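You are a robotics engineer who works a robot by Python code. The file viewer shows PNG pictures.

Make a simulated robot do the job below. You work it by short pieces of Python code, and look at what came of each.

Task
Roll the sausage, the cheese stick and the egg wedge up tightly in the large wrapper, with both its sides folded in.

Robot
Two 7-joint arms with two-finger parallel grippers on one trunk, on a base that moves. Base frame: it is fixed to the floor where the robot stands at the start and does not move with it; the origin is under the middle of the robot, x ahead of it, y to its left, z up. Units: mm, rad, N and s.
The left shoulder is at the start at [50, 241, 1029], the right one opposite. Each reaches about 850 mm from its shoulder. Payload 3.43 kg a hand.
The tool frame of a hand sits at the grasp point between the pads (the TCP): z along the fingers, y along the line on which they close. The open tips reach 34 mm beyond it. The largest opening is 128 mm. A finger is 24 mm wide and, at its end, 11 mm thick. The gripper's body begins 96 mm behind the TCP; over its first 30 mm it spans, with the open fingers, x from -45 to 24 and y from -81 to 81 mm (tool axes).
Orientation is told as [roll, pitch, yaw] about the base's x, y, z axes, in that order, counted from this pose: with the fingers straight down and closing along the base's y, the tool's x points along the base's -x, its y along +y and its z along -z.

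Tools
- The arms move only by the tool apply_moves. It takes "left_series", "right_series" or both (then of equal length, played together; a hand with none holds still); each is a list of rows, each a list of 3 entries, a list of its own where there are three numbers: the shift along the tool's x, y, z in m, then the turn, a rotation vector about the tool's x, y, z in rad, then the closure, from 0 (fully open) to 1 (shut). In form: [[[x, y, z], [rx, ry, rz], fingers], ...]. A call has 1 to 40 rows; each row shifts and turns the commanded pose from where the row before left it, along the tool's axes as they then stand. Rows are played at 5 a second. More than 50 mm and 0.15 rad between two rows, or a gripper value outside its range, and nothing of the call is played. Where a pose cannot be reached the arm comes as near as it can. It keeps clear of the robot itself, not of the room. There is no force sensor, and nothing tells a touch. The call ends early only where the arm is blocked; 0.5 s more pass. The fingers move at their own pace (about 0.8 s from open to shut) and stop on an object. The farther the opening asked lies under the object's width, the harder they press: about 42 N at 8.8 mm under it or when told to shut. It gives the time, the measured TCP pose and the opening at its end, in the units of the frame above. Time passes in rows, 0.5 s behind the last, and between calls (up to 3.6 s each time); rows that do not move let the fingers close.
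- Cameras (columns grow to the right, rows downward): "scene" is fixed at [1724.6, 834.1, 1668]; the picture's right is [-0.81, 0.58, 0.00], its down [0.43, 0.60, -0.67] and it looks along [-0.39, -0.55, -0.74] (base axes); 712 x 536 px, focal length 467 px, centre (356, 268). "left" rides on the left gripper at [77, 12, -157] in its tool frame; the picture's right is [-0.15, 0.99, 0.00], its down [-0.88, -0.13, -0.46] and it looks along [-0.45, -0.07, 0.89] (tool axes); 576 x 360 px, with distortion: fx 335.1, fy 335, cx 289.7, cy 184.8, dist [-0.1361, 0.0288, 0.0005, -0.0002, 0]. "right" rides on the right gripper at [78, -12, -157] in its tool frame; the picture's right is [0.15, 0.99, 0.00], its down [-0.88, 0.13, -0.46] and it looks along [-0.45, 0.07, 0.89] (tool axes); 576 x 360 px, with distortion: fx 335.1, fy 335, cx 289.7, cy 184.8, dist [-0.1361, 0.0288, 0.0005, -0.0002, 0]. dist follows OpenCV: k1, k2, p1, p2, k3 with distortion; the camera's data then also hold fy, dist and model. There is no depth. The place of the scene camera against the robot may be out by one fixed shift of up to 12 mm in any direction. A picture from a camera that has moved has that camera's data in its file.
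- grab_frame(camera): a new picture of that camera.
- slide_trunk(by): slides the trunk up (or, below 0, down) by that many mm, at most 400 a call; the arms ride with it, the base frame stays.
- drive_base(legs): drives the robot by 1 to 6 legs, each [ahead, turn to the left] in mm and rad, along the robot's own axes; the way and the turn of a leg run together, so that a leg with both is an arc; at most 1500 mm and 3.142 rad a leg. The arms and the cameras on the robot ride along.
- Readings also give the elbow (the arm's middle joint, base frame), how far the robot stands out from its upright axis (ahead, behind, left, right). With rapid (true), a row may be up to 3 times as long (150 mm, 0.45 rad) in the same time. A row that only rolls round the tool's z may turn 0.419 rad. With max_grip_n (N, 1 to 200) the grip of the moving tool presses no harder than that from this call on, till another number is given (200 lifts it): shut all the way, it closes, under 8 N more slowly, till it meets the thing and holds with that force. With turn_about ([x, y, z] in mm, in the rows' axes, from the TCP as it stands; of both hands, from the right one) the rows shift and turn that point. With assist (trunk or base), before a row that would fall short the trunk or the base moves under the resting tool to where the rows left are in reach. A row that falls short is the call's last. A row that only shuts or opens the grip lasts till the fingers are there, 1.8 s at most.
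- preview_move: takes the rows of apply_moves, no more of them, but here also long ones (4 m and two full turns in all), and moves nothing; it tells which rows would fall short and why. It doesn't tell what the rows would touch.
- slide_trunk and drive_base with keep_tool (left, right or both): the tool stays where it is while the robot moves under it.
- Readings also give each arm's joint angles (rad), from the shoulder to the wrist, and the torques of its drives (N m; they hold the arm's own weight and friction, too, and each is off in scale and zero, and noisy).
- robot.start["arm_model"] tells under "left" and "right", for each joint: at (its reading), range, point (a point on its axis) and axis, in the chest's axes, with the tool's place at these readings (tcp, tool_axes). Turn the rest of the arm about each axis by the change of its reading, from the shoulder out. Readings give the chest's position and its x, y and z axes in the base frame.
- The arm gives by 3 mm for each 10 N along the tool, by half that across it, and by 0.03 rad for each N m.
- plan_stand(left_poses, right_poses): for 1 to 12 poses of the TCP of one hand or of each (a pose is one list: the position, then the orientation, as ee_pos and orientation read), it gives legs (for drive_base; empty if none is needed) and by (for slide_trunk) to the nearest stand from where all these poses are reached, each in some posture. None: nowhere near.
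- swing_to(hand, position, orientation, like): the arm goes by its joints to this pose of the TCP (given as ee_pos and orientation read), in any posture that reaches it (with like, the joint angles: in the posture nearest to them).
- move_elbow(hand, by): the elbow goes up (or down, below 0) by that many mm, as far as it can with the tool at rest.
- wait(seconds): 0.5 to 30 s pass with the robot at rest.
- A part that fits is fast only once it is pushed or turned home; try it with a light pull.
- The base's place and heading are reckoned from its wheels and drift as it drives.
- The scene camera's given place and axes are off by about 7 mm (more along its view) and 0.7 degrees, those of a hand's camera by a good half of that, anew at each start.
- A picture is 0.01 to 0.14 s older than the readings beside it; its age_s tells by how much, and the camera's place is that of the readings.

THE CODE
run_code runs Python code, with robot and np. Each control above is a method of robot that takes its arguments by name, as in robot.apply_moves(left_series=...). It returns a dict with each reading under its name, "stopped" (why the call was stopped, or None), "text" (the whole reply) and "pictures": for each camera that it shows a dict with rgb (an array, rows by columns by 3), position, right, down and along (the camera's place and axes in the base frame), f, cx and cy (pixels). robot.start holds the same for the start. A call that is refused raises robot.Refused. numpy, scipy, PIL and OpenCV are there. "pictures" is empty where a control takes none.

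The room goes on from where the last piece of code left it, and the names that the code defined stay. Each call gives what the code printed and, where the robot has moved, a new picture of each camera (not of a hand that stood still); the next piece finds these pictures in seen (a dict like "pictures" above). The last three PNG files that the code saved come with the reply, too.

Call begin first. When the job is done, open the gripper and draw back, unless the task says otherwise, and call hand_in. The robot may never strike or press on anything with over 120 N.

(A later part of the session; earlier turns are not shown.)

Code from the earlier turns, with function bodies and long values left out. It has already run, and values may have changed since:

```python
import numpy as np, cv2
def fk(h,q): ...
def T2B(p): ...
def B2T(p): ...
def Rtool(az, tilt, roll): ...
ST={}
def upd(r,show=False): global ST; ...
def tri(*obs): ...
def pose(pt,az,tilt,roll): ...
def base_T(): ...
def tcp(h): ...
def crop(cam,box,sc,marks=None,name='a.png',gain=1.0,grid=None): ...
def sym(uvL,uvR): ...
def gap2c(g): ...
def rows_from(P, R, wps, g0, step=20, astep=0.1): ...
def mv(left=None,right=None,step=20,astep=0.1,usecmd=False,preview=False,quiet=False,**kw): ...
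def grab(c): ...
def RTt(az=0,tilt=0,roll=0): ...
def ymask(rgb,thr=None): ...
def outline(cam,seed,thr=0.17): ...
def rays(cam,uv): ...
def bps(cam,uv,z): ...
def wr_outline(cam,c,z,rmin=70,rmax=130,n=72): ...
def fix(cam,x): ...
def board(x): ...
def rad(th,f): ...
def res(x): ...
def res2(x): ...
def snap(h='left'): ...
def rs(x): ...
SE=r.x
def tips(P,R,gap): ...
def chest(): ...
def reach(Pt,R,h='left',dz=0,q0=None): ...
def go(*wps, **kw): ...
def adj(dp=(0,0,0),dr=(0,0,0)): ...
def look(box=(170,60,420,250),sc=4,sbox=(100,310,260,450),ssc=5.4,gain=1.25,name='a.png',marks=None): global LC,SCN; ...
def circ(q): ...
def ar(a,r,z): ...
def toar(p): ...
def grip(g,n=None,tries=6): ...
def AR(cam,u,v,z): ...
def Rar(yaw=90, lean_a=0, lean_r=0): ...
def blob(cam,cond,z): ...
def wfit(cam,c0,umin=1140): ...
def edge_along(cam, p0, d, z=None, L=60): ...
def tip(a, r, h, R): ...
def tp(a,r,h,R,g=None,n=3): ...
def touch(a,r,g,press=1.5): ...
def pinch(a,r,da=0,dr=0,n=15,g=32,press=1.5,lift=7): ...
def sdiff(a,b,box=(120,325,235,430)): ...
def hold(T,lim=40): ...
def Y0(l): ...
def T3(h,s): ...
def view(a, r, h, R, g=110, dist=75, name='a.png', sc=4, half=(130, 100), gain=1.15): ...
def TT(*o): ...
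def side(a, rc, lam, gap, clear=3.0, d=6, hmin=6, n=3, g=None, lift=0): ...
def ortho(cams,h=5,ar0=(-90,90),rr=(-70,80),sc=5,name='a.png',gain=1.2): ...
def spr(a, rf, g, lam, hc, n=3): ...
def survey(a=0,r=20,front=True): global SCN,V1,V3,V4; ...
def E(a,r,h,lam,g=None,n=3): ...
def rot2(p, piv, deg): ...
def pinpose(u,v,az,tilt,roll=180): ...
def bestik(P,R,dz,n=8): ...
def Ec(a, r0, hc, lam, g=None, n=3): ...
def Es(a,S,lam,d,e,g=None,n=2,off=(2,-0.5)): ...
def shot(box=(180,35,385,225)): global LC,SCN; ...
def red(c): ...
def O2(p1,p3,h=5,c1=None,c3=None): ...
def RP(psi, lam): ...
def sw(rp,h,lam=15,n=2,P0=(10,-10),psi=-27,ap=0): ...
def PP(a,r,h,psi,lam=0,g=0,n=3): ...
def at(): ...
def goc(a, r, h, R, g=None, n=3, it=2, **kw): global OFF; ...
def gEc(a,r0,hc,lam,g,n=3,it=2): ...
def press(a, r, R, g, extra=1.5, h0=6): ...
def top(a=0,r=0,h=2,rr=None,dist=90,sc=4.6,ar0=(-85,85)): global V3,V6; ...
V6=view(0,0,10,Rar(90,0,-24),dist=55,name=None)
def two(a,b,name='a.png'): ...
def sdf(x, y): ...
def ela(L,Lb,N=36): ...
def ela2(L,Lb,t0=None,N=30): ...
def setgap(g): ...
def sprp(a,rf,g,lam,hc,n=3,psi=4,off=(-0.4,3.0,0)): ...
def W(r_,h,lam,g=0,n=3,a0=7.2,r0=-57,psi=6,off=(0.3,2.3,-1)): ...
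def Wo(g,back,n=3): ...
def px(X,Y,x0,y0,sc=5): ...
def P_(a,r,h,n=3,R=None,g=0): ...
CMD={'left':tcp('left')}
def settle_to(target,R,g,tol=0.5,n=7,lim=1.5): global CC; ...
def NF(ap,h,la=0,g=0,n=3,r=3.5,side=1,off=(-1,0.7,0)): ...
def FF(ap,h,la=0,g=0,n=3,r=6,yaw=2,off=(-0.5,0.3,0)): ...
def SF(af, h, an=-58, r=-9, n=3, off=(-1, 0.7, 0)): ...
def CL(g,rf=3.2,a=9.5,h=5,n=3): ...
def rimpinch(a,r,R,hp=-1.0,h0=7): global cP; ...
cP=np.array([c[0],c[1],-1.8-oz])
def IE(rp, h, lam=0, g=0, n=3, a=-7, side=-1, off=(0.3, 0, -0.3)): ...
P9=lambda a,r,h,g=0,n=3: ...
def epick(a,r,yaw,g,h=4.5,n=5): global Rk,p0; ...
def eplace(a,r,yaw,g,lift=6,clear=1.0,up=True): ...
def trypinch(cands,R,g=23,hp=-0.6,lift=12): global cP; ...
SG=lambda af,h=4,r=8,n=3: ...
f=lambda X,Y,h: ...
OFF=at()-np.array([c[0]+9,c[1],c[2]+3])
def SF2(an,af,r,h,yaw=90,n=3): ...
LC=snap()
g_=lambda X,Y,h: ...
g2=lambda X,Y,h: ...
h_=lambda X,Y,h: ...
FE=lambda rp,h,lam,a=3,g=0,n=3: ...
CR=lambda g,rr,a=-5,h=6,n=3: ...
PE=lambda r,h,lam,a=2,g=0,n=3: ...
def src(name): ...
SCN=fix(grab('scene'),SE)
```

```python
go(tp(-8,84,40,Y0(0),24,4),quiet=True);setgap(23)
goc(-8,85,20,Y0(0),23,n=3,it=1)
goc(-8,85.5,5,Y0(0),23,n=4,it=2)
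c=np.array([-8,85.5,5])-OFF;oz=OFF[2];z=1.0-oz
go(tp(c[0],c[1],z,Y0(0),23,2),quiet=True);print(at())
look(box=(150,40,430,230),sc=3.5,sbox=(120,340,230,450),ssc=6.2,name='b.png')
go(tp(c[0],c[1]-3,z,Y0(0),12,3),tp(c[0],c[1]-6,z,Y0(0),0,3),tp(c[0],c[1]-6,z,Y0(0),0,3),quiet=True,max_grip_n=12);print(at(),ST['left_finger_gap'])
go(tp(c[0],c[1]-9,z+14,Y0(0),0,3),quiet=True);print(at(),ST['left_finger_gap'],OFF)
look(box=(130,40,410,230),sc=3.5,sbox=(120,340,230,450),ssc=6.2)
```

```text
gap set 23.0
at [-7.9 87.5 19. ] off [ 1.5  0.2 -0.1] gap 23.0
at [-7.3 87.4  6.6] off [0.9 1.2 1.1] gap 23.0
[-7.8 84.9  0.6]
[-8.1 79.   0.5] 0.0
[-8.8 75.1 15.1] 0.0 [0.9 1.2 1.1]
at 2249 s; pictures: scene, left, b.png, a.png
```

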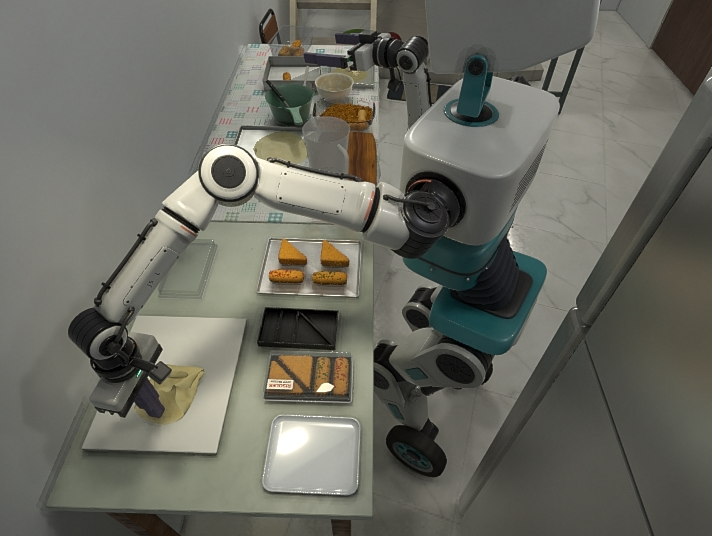

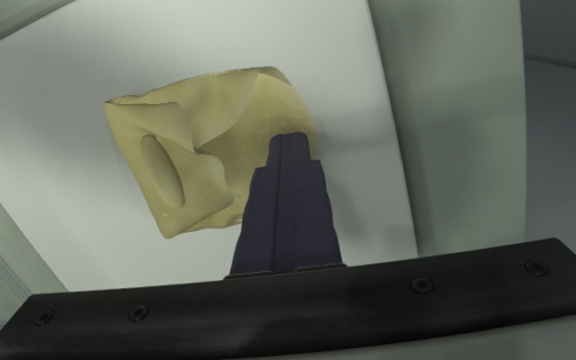

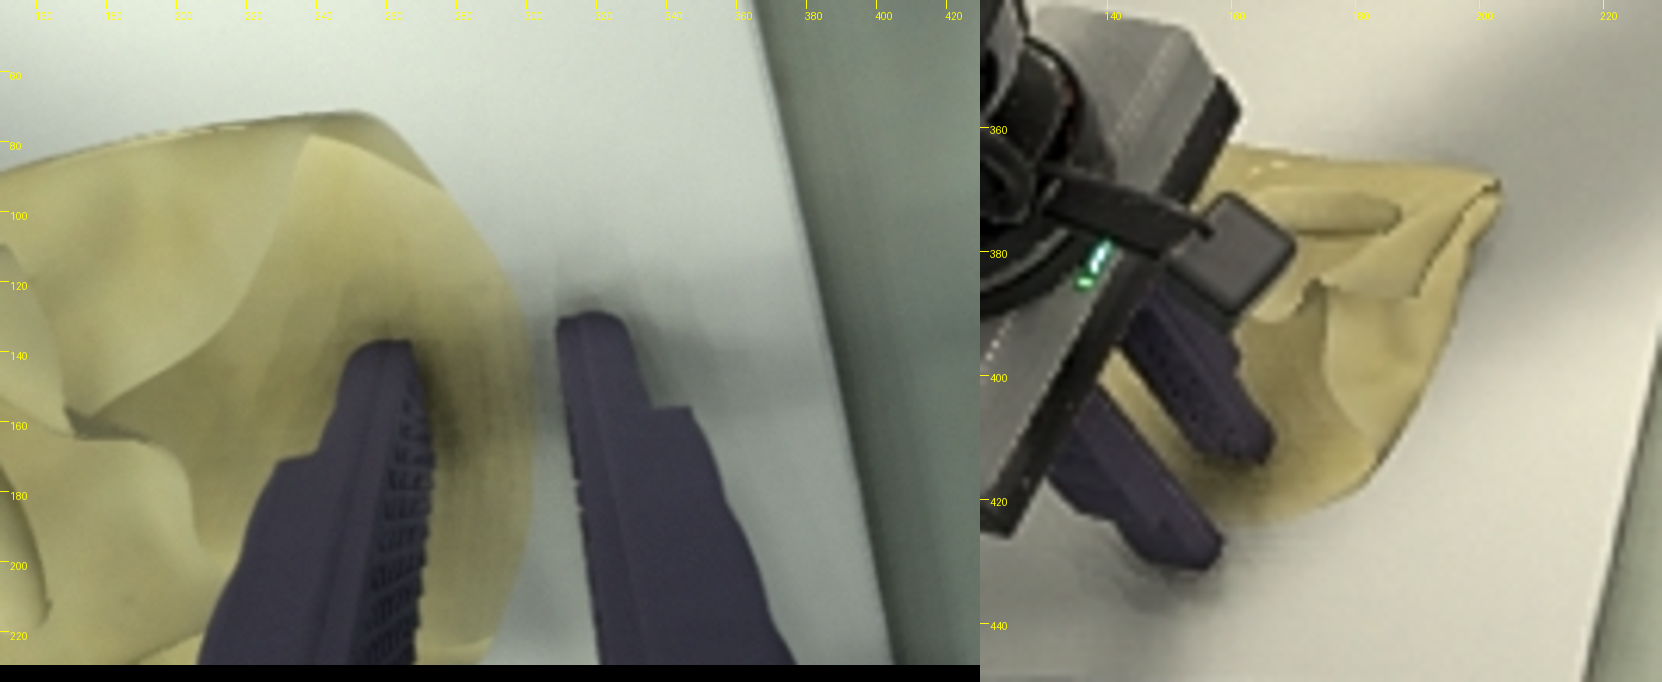

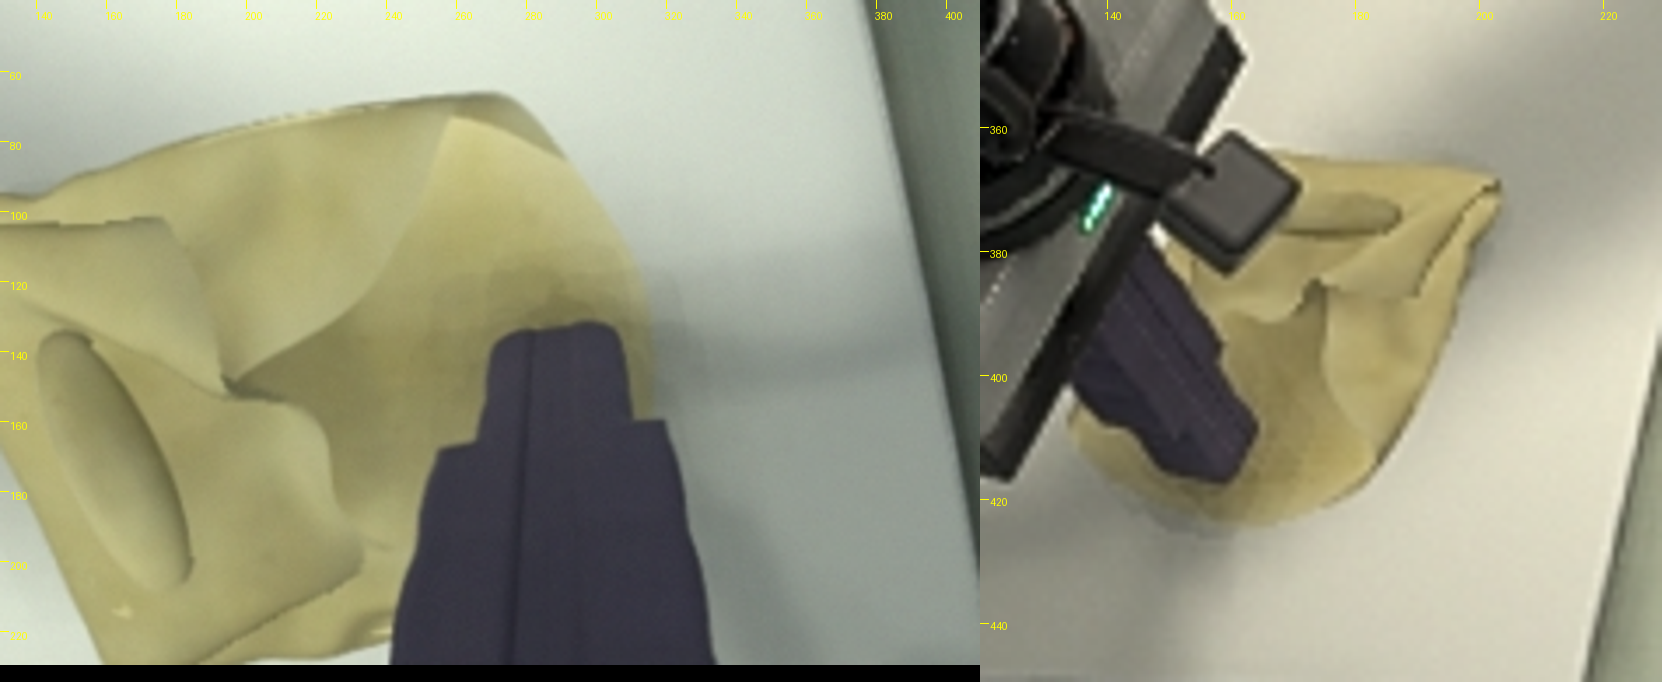

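```python
def rearpinch(a,rc,hz,shift=6,N=12):
    global cP,zP
    go(tp(a-OFF[0],rc-OFF[1],16,Y0(0),23,3),quiet=True);setgap(23)
    c=np.array([a,rc,5])-OFF;z=hz-OFF[2]
    go(tp(c[0],c[1],5,Y0(0),23,3),tp(c[0],c[1],z,Y0(0),23,3),quiet=True);print('down',at())
    go(tp(c[0],c[1]-shift/2,z,Y0(0),12,3),tp(c[0],c[1]-shift,z,Y0(0),0,3),tp(c[0],c[1]-shift,z,Y0(0),0,3),quiet=True,max_grip_n=N);print('shut',at(),ST['left_finger_gap'])
    go(tp(c[0],c[1]-shift-3,z+14,Y0(0),0,3),quiet=True);print('up',at(),ST['left_finger_gap'])
    cP=c;zP=z
rearpinch(-8,85,-0.2)
look(box=(130,40,410,230),sc=3.5,sbox=(120,340,230,450),ssc=6.2)
```

```text
gap set 23.0
down [-8.  84.3  0.7]
shut [-8.3 78.6  0.2] 1.6
up [-7.4 74.9 13.7] 1.5
at 2254 s; pictures: scene, a.png
```

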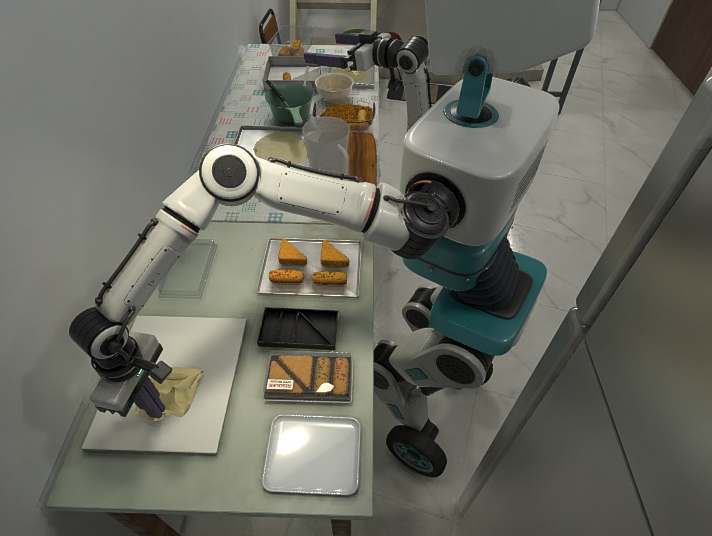

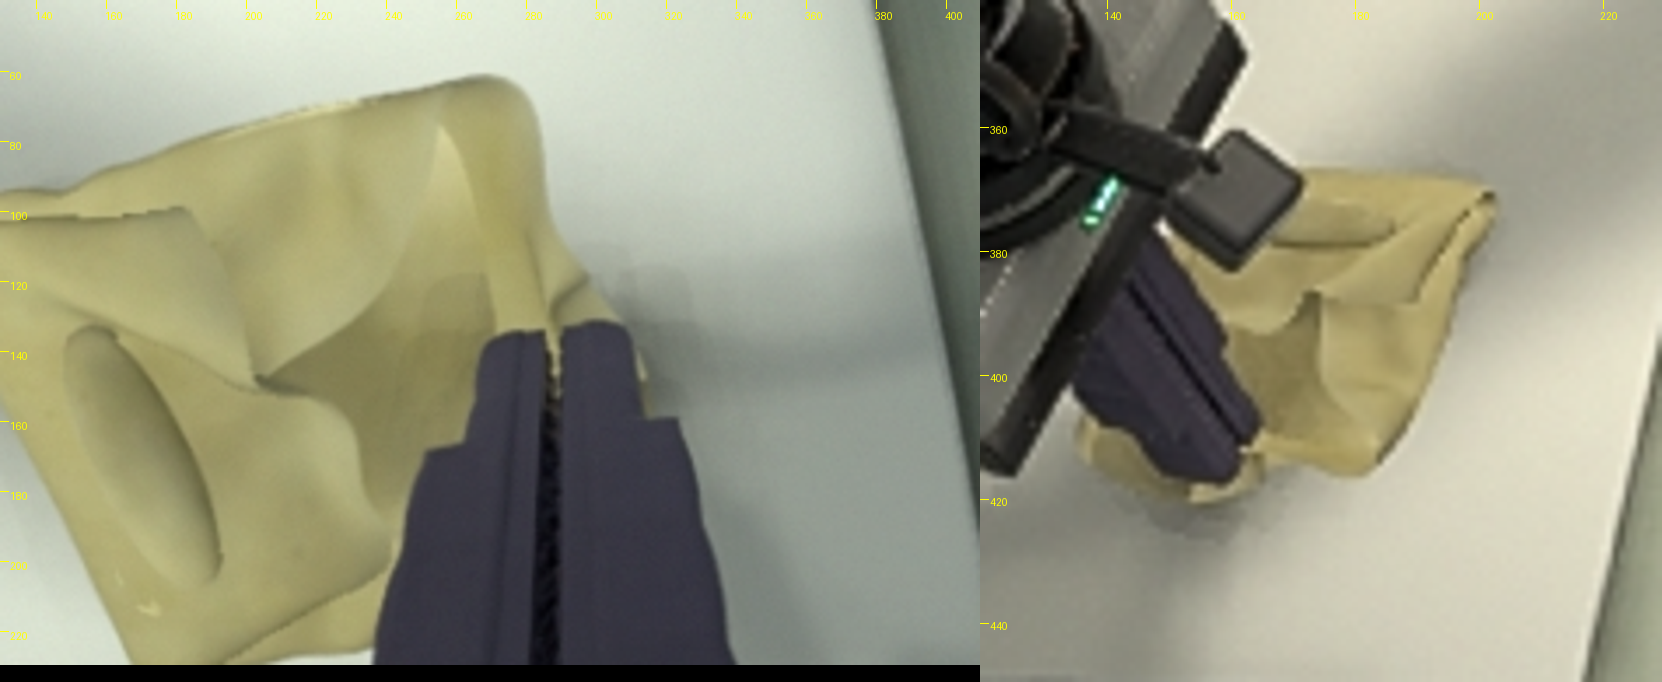

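```python
oP=(0.9,1.0,0.3)
ortho([LC],h=12,rr=(-40,100),ar0=(-70,60),sc=6,name='c.png')
go(PE(66,30,0,-8),PE(54,43,3,-8),quiet=True);print(at(),ST['left_finger_gap'])
look(box=(130,40,410,230),sc=3.5,sbox=(120,340,230,450),ssc=6.2,name='b.png')
go(PE(40,53,7,-7),PE(26,58,11,-7),quiet=True);print(at(),ST['left_finger_gap'])
look(box=(150,40,430,230),sc=3.5,sbox=(120,330,230,440),ssc=6.2)
```

```text
[-8.5 53.7 43.8] 1.5
[-6.6 26.4 59.4] 1.5
at 2258 s; pictures: scene, left, c.png, b.png, a.png
```

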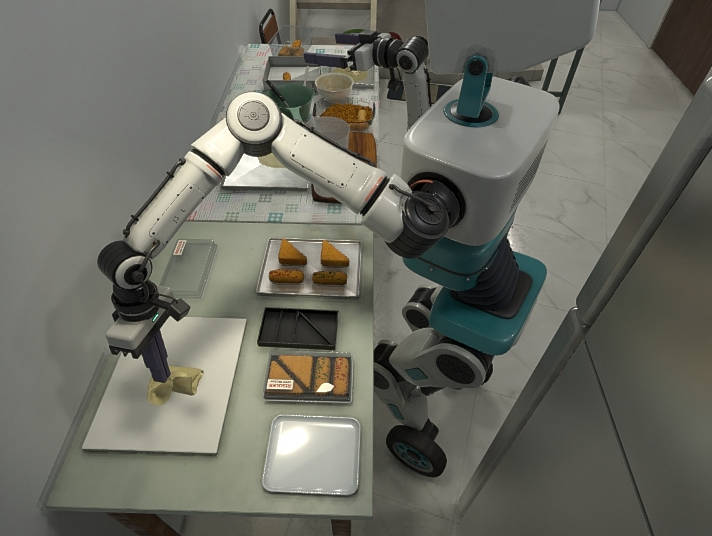

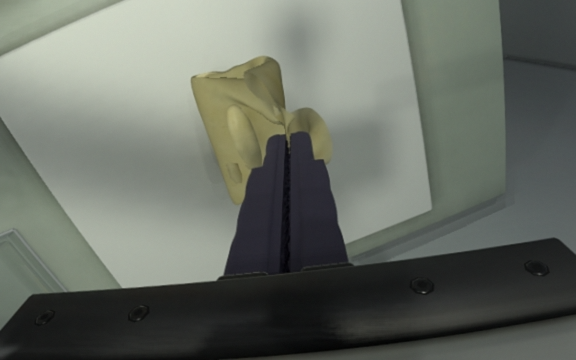

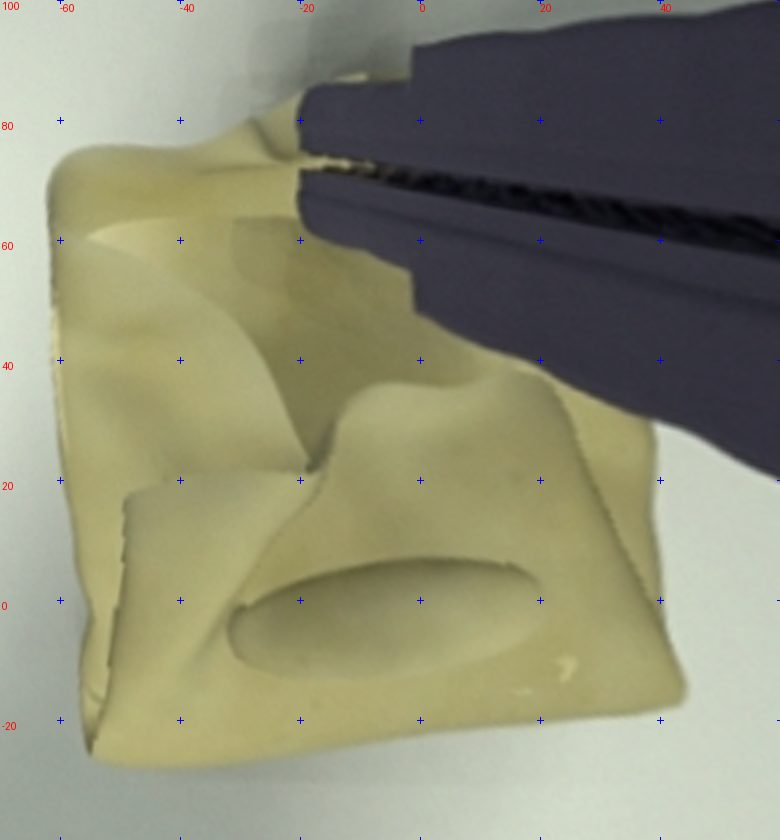

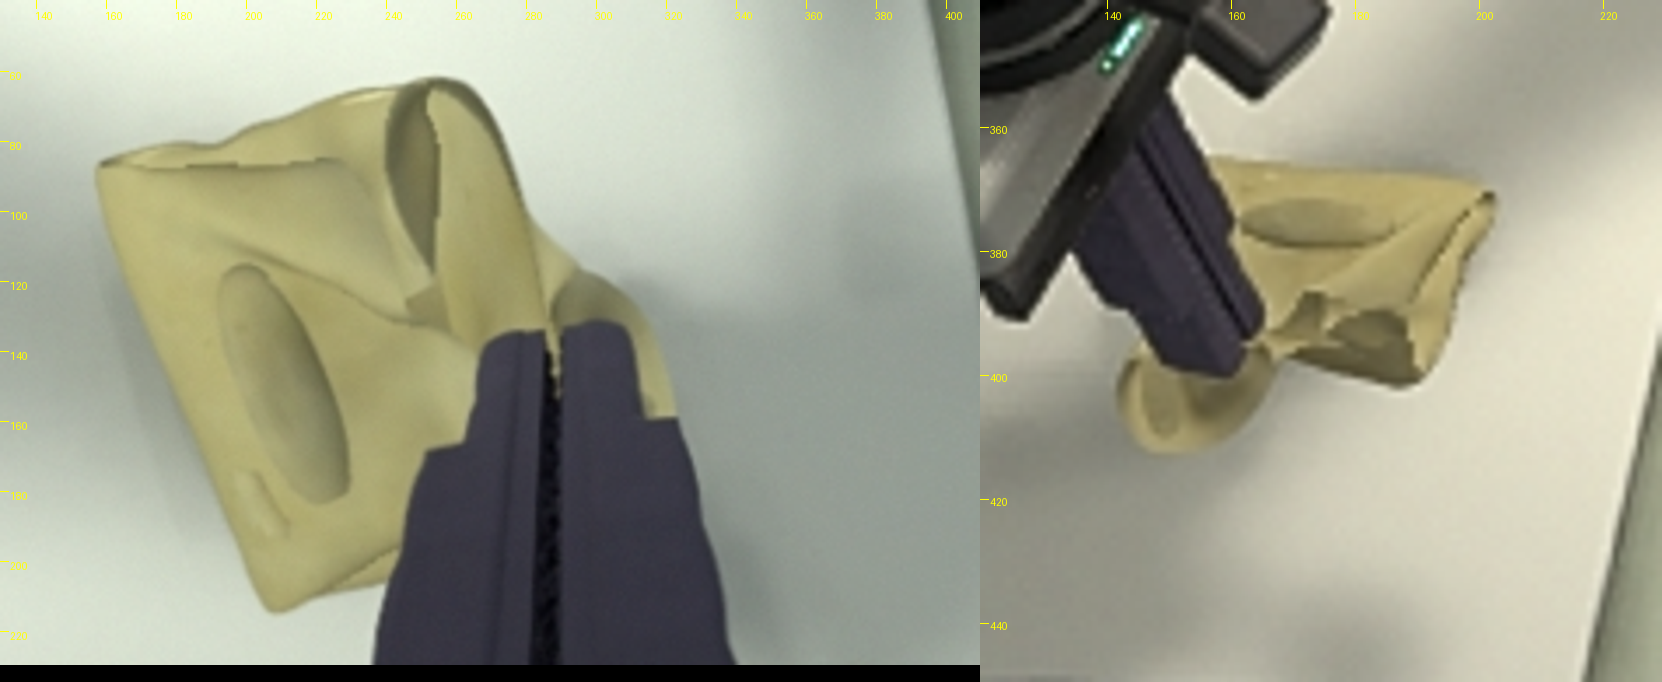

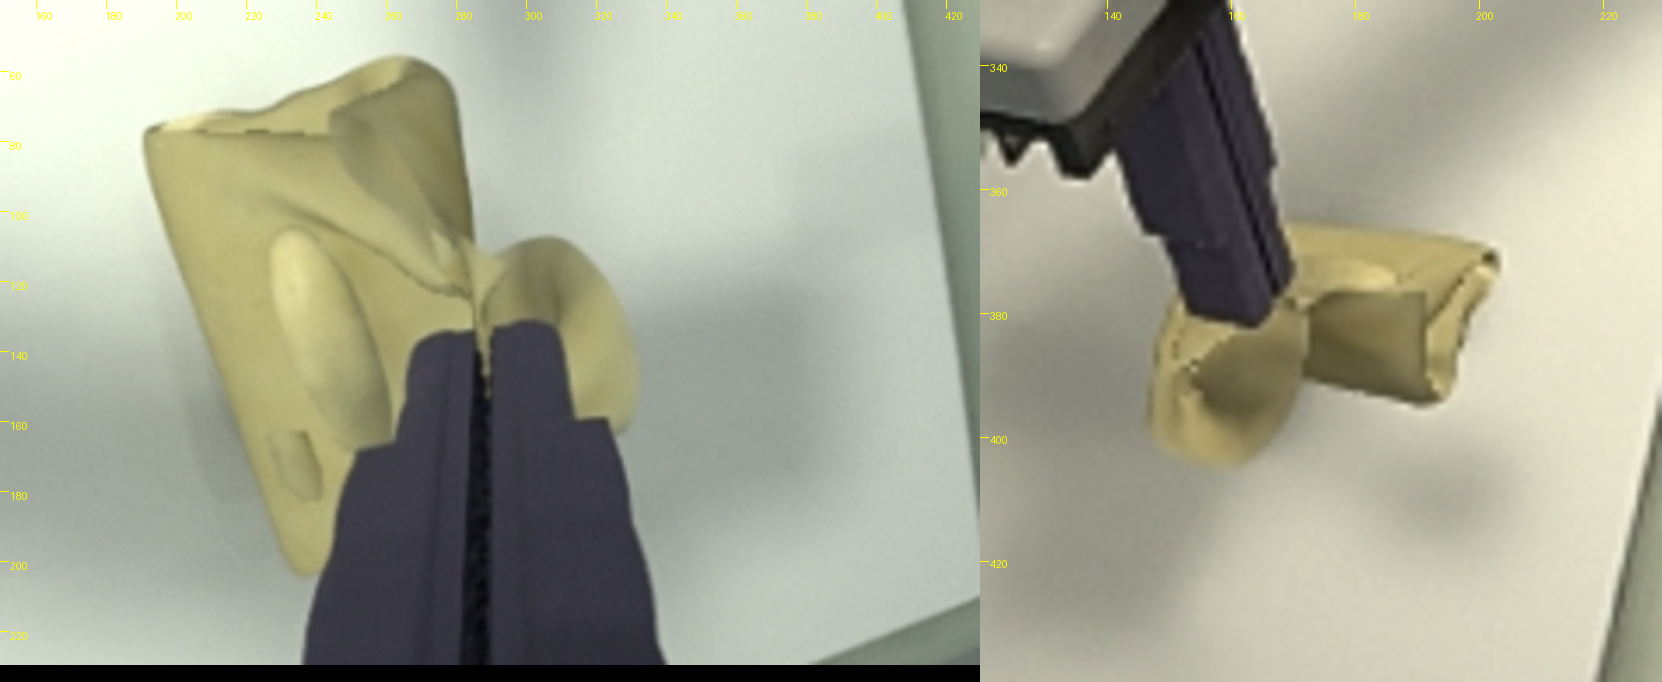

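```python
go(PE(40,52,7,-7),PE(54,42,3,-8),PE(66,29,0,-8),PE(73,15,0,-8),PE(76,6,0,-8),quiet=True);print(at(),ST['left_finger_gap'])
go(PE(76,6,0,-8,g=14),PE(76,6,0,-8,g=23),PE(76,25,0,-8,g=23),quiet=True)
go(tp(-8,70,55,Y0(0),110,4),quiet=True)
look(box=(120,20,400,230),sc=3.3,sbox=(120,340,230,450),ssc=6.2)
ortho([LC],h=1.5,rr=(-40,120),ar0=(-70,60),sc=5,name='b.png')
```

```text
[-8.2 74.5  7.2] 1.5
at 2265 s; pictures: scene, left, a.png, b.png
```

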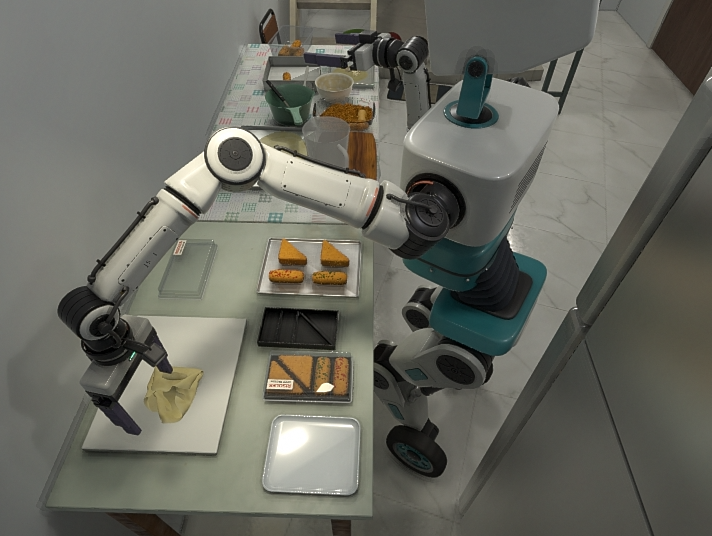

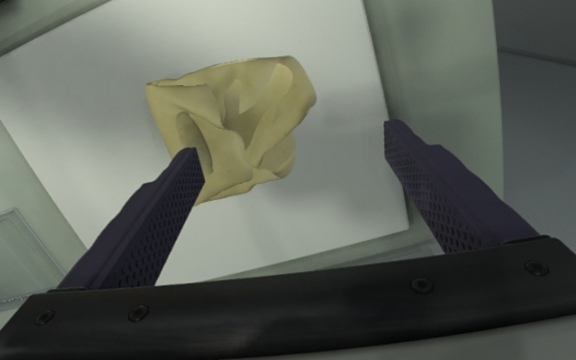

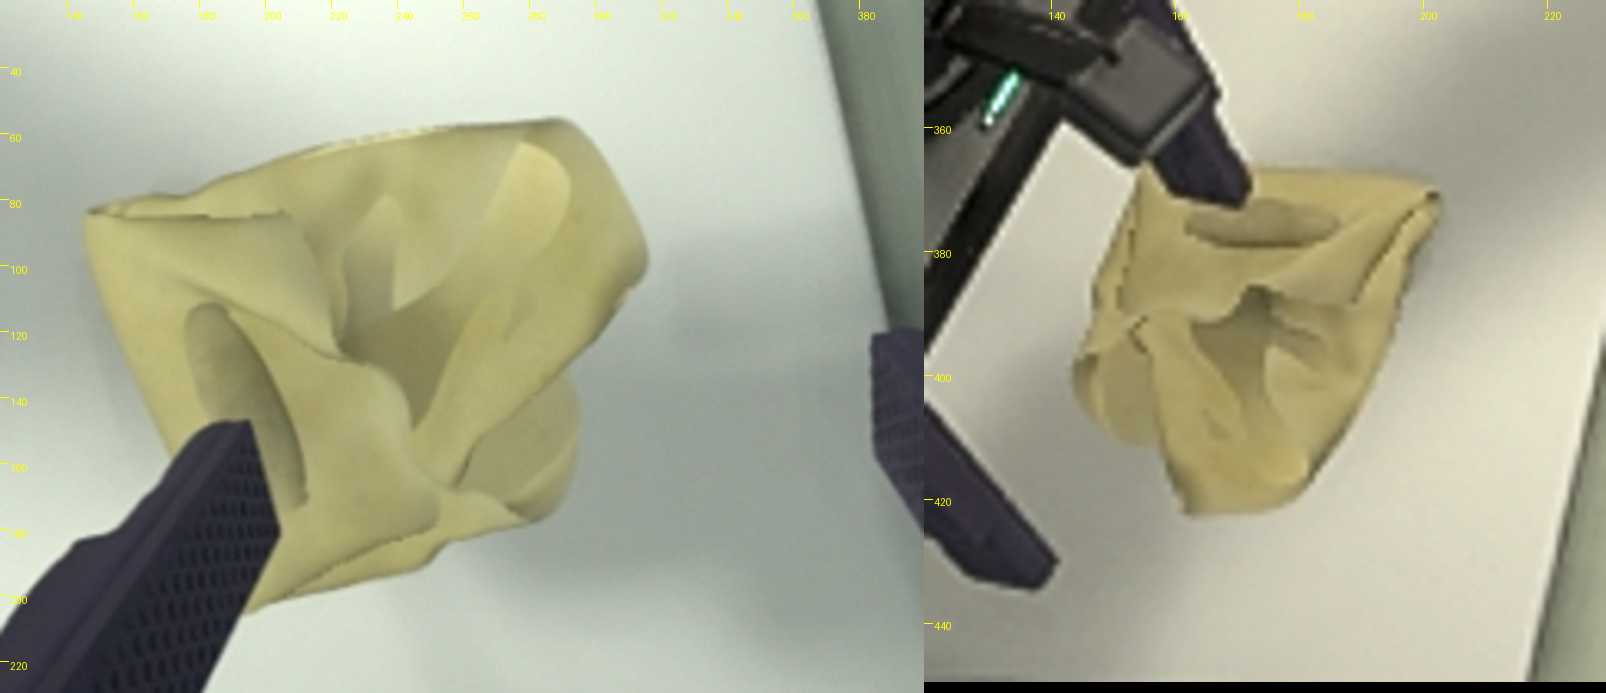

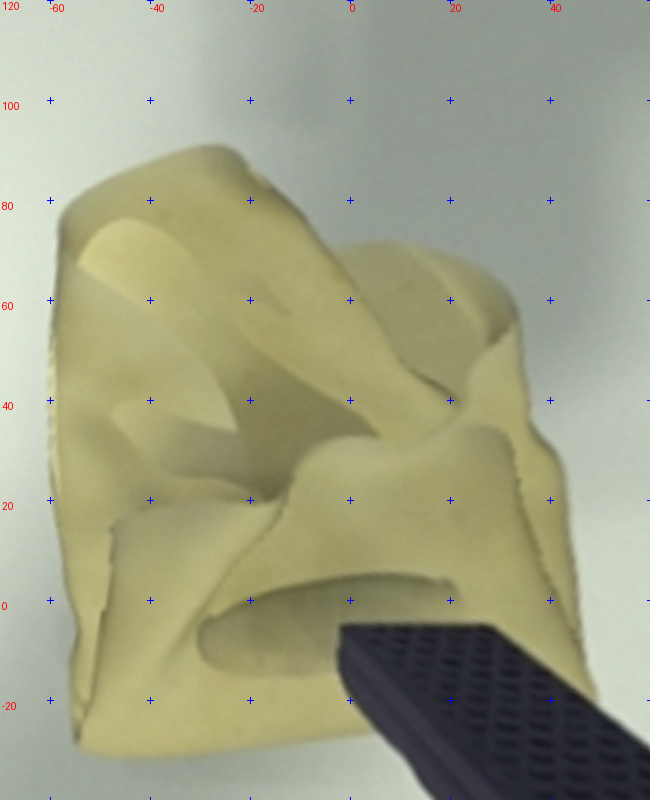

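```python
go(tp(0,40,95,Y0(0),110,4),quiet=True)
go(tp(0,30,95,Rar(90,0,0),110,4),quiet=True,astep=0.14)
top(a=-5,r=30,h=6,rr=(-50,110),sc=5,ar0=(-80,70))
crop(V6,(170,40,420,260),4,name='b.png',gain=1.2,grid=20)
SCN=fix(grab('scene'),SE);crop(SCN,(120,340,230,440),8,name='c.png',gain=1.15,grid=20)
```

```text
at 2271 s; pictures: scene, left, a.png, b.png, c.png
```

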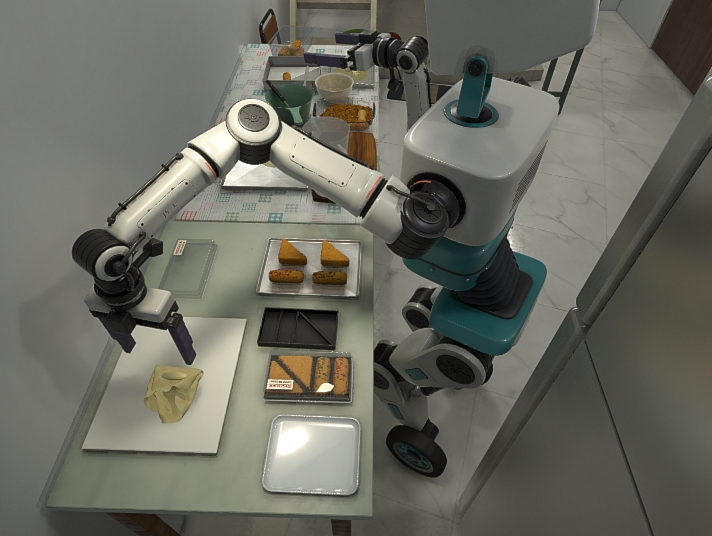

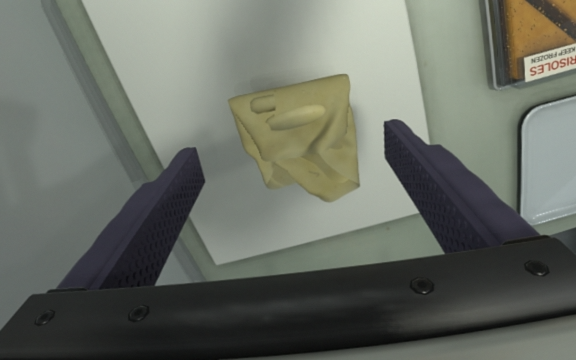

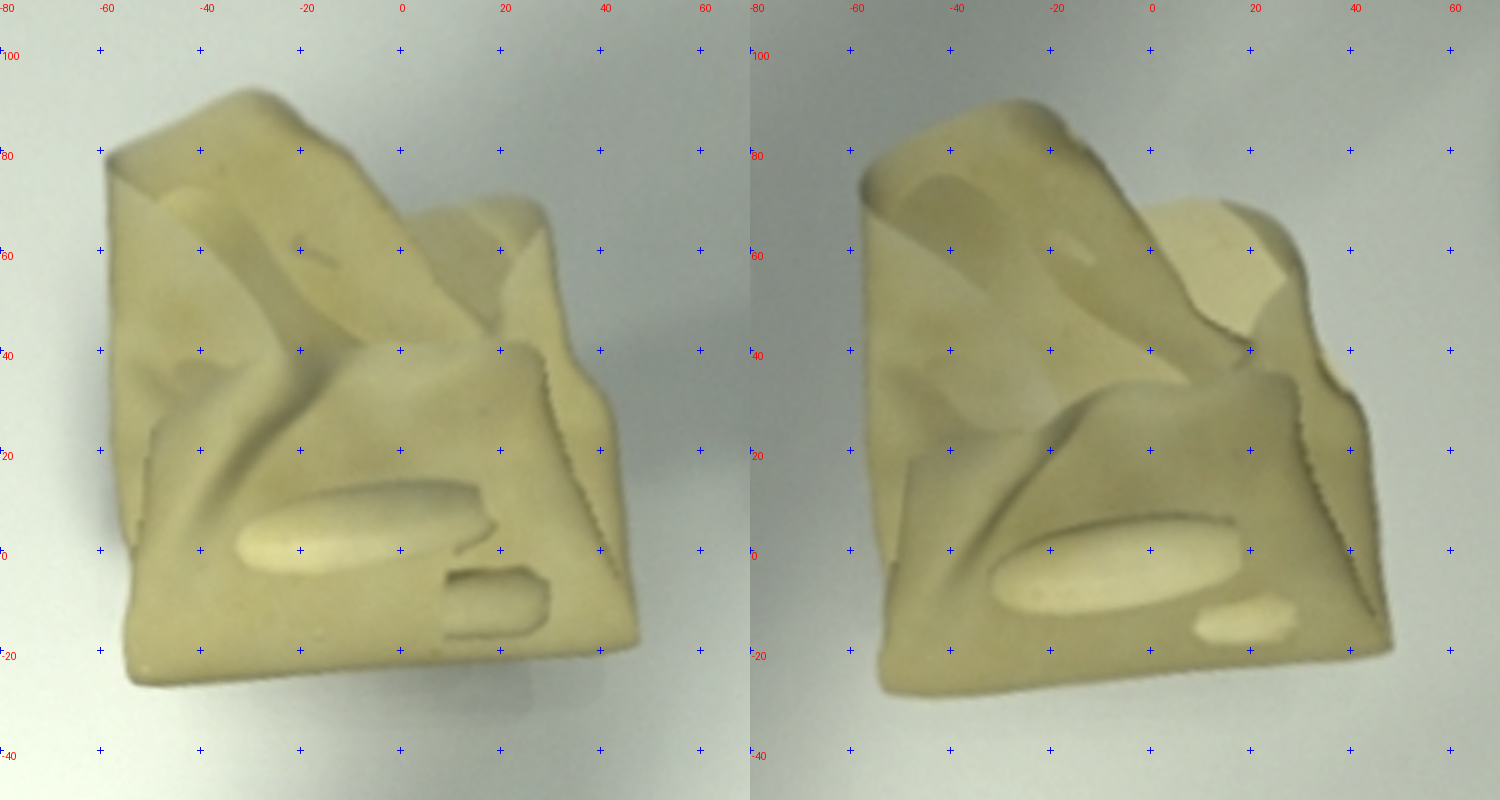

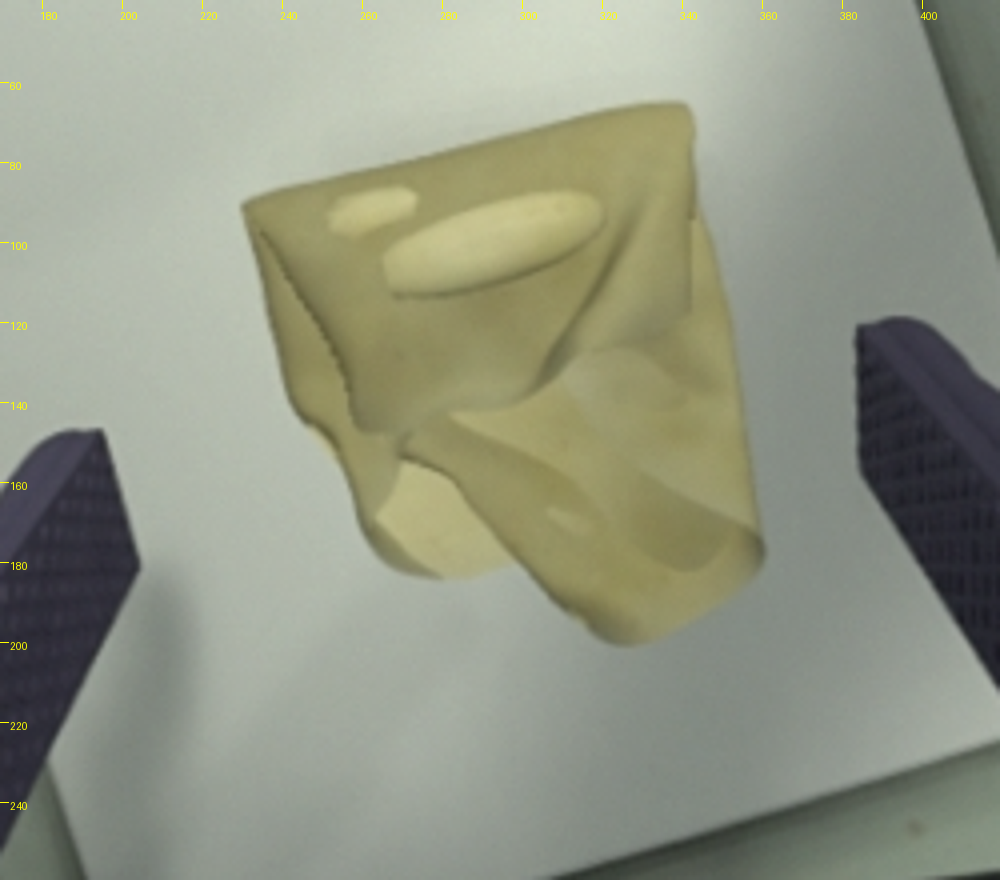

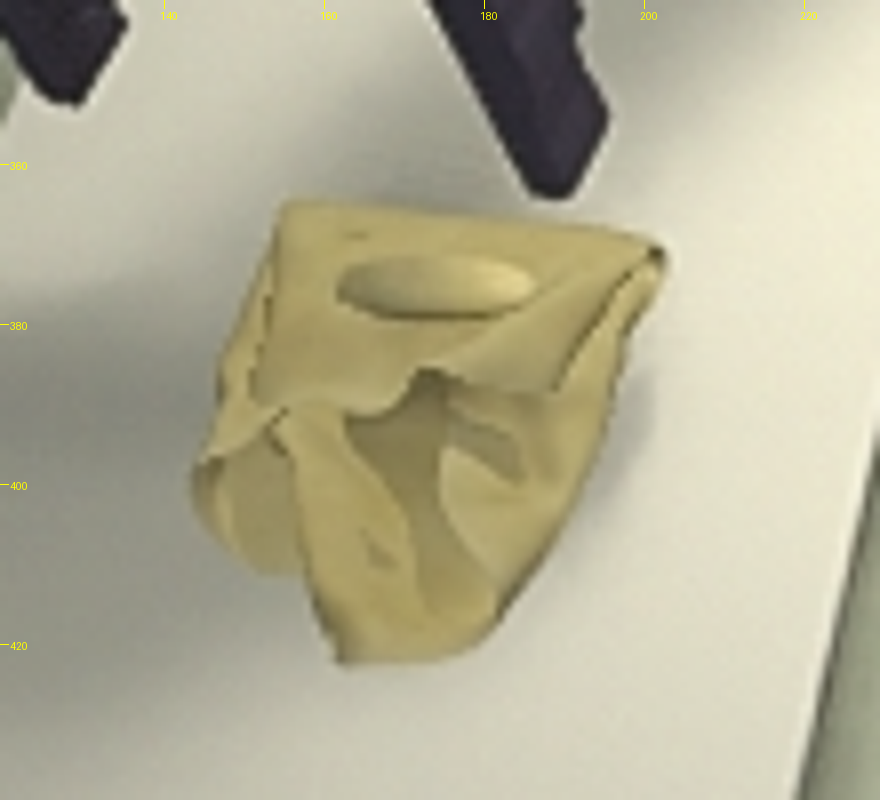

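```python
R90=Rar(90,0,0)
g=50
ac=lambda an: an+5.5+g/2   # centre for the near finger's middle at an
go(tp(ac(12.5),69,40,R90,g,4),quiet=True);setgap(g)
goc(ac(12.5),69,22,R90,g,n=3,it=2)
look(box=(160,60,400,250),sc=3.5,sbox=(120,340,230,450),ssc=6.2,name='b.png')
goc(ac(12.5),69,6,R90,g,n=4,it=1)
look(box=(160,60,400,250),sc=3.5,sbox=(120,340,230,450),ssc=6.2)
```

```text
gap set 50.3
at [41.6 68.5 23.8] off [-0.4  0.2  1. ] gap 50.3
at [43.6 68.6  5.3] off [ 0.2 -0.2  0.3] gap 50.3
at 2276 s; pictures: scene, left, b.png, a.png
```

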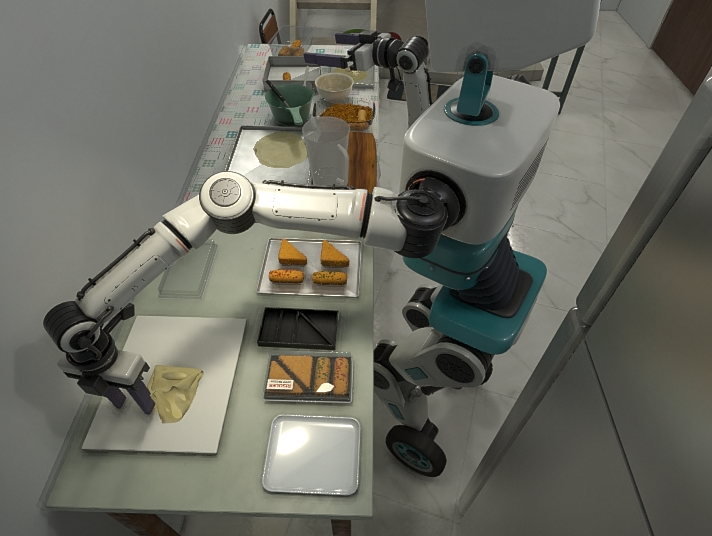

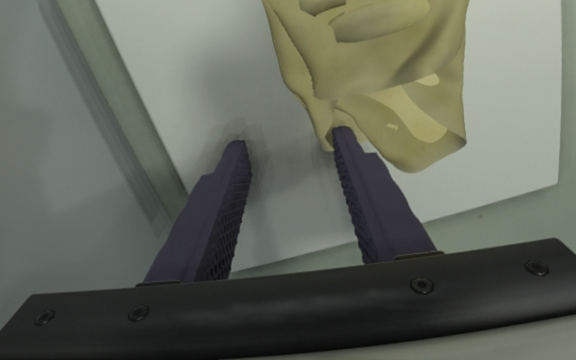

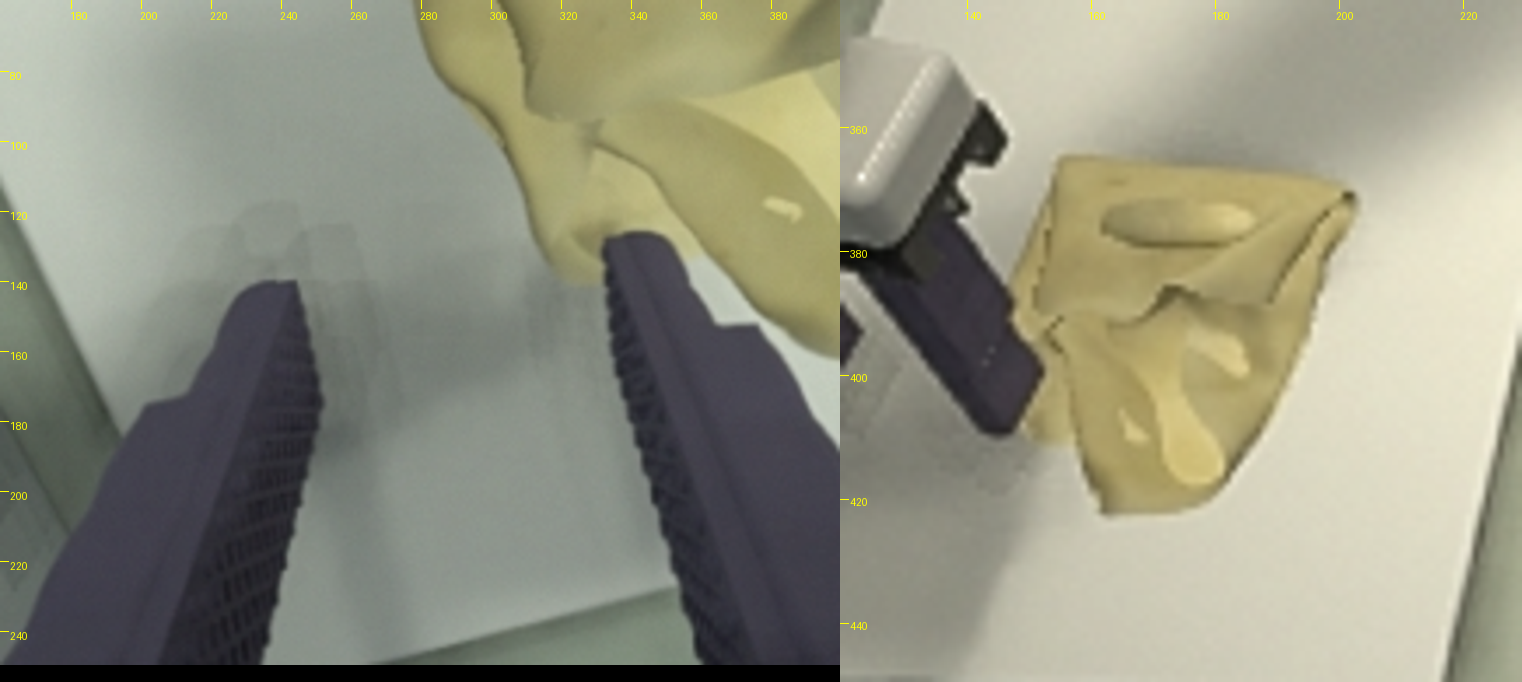

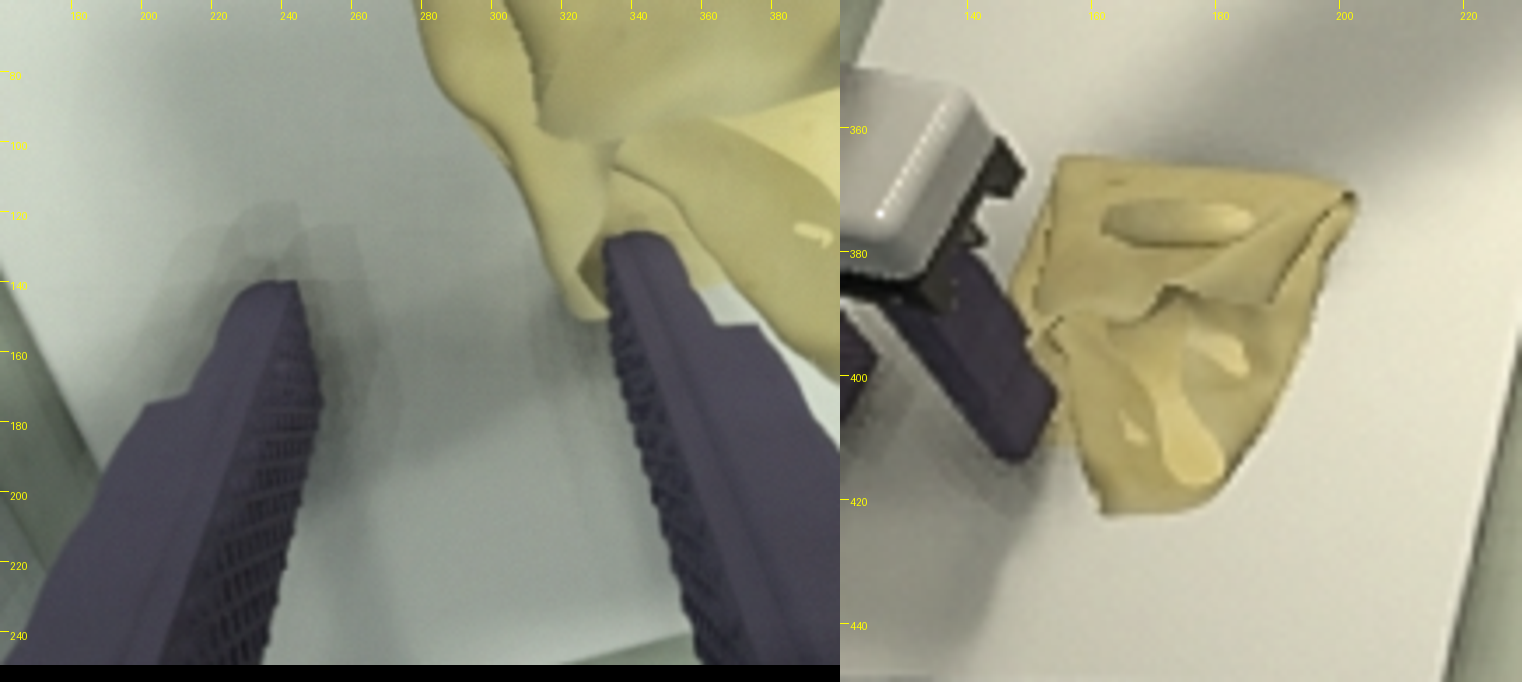

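```python
c=np.array([ac(12.5),68,0.0])-OFF
go(tp(c[0],c[1],c[2]+2,R90,g,2),tp(c[0],c[1],c[2],R90,g,3),quiet=True);print(at())
go(tp(c[0]+8,c[1]+5,c[2],R90,g,5),quiet=True);print(at())
look(box=(220,40,460,230),sc=3.5,sbox=(120,340,230,450),ssc=6.2)
```

```text
[42.1 67.4  0.9]
[50.7 73.5  0.1]
at 2278 s; pictures: scene, left, a.png
```

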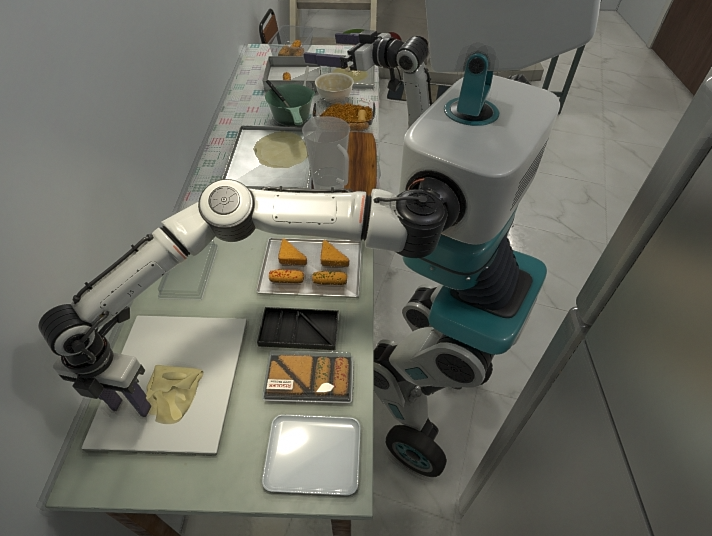

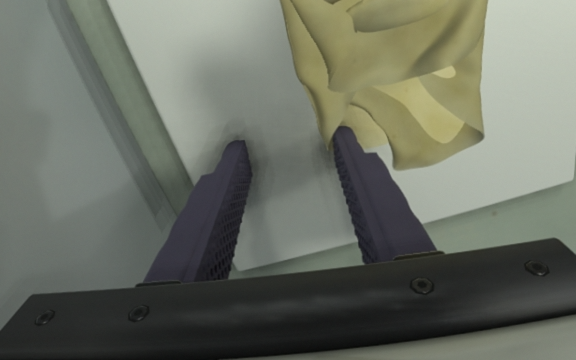

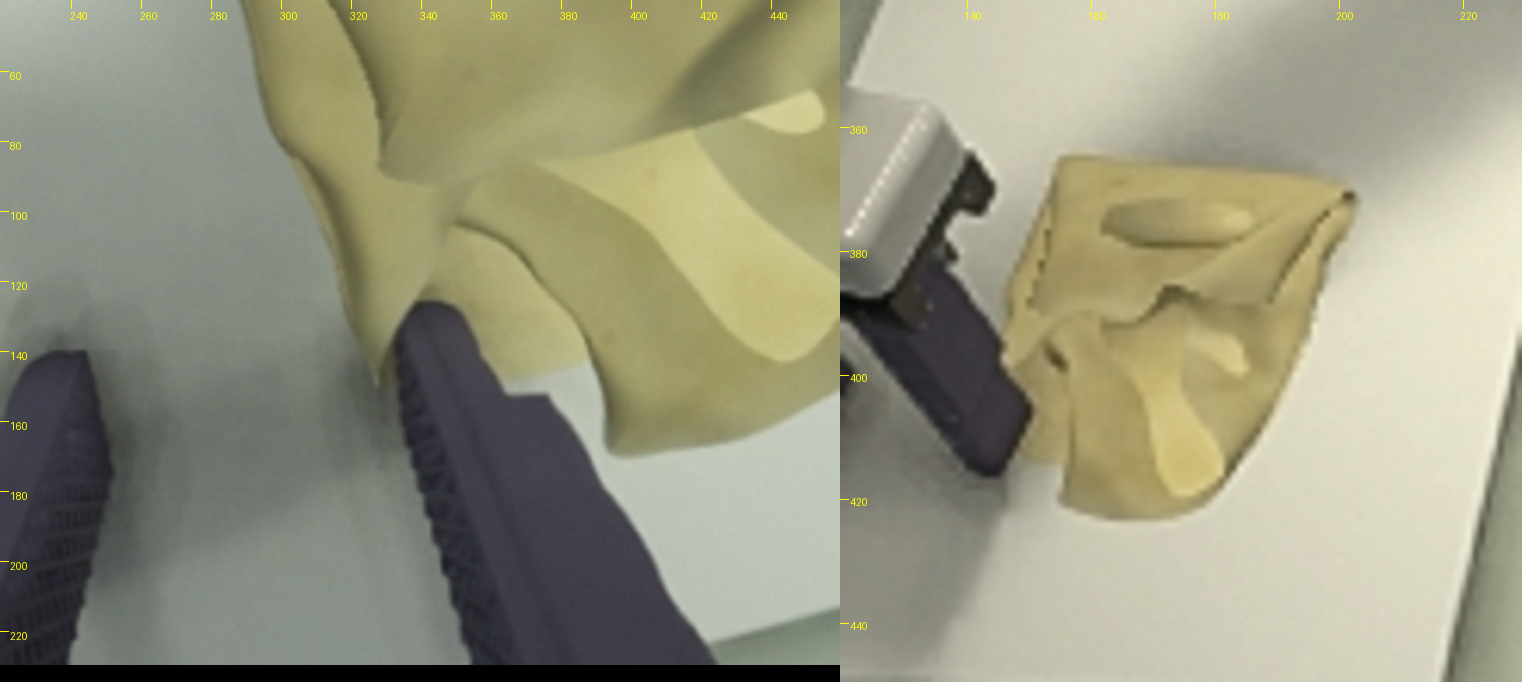

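```python
go(tp(c[0]+17,c[1]+9,c[2],R90,g,5),quiet=True);print(at())
look(box=(260,20,520,230),sc=3.5,sbox=(120,340,230,450),ssc=6.2)
```

```text
[60.6 76.6  0.4]
at 2280 s; pictures: scene, left, a.png
```

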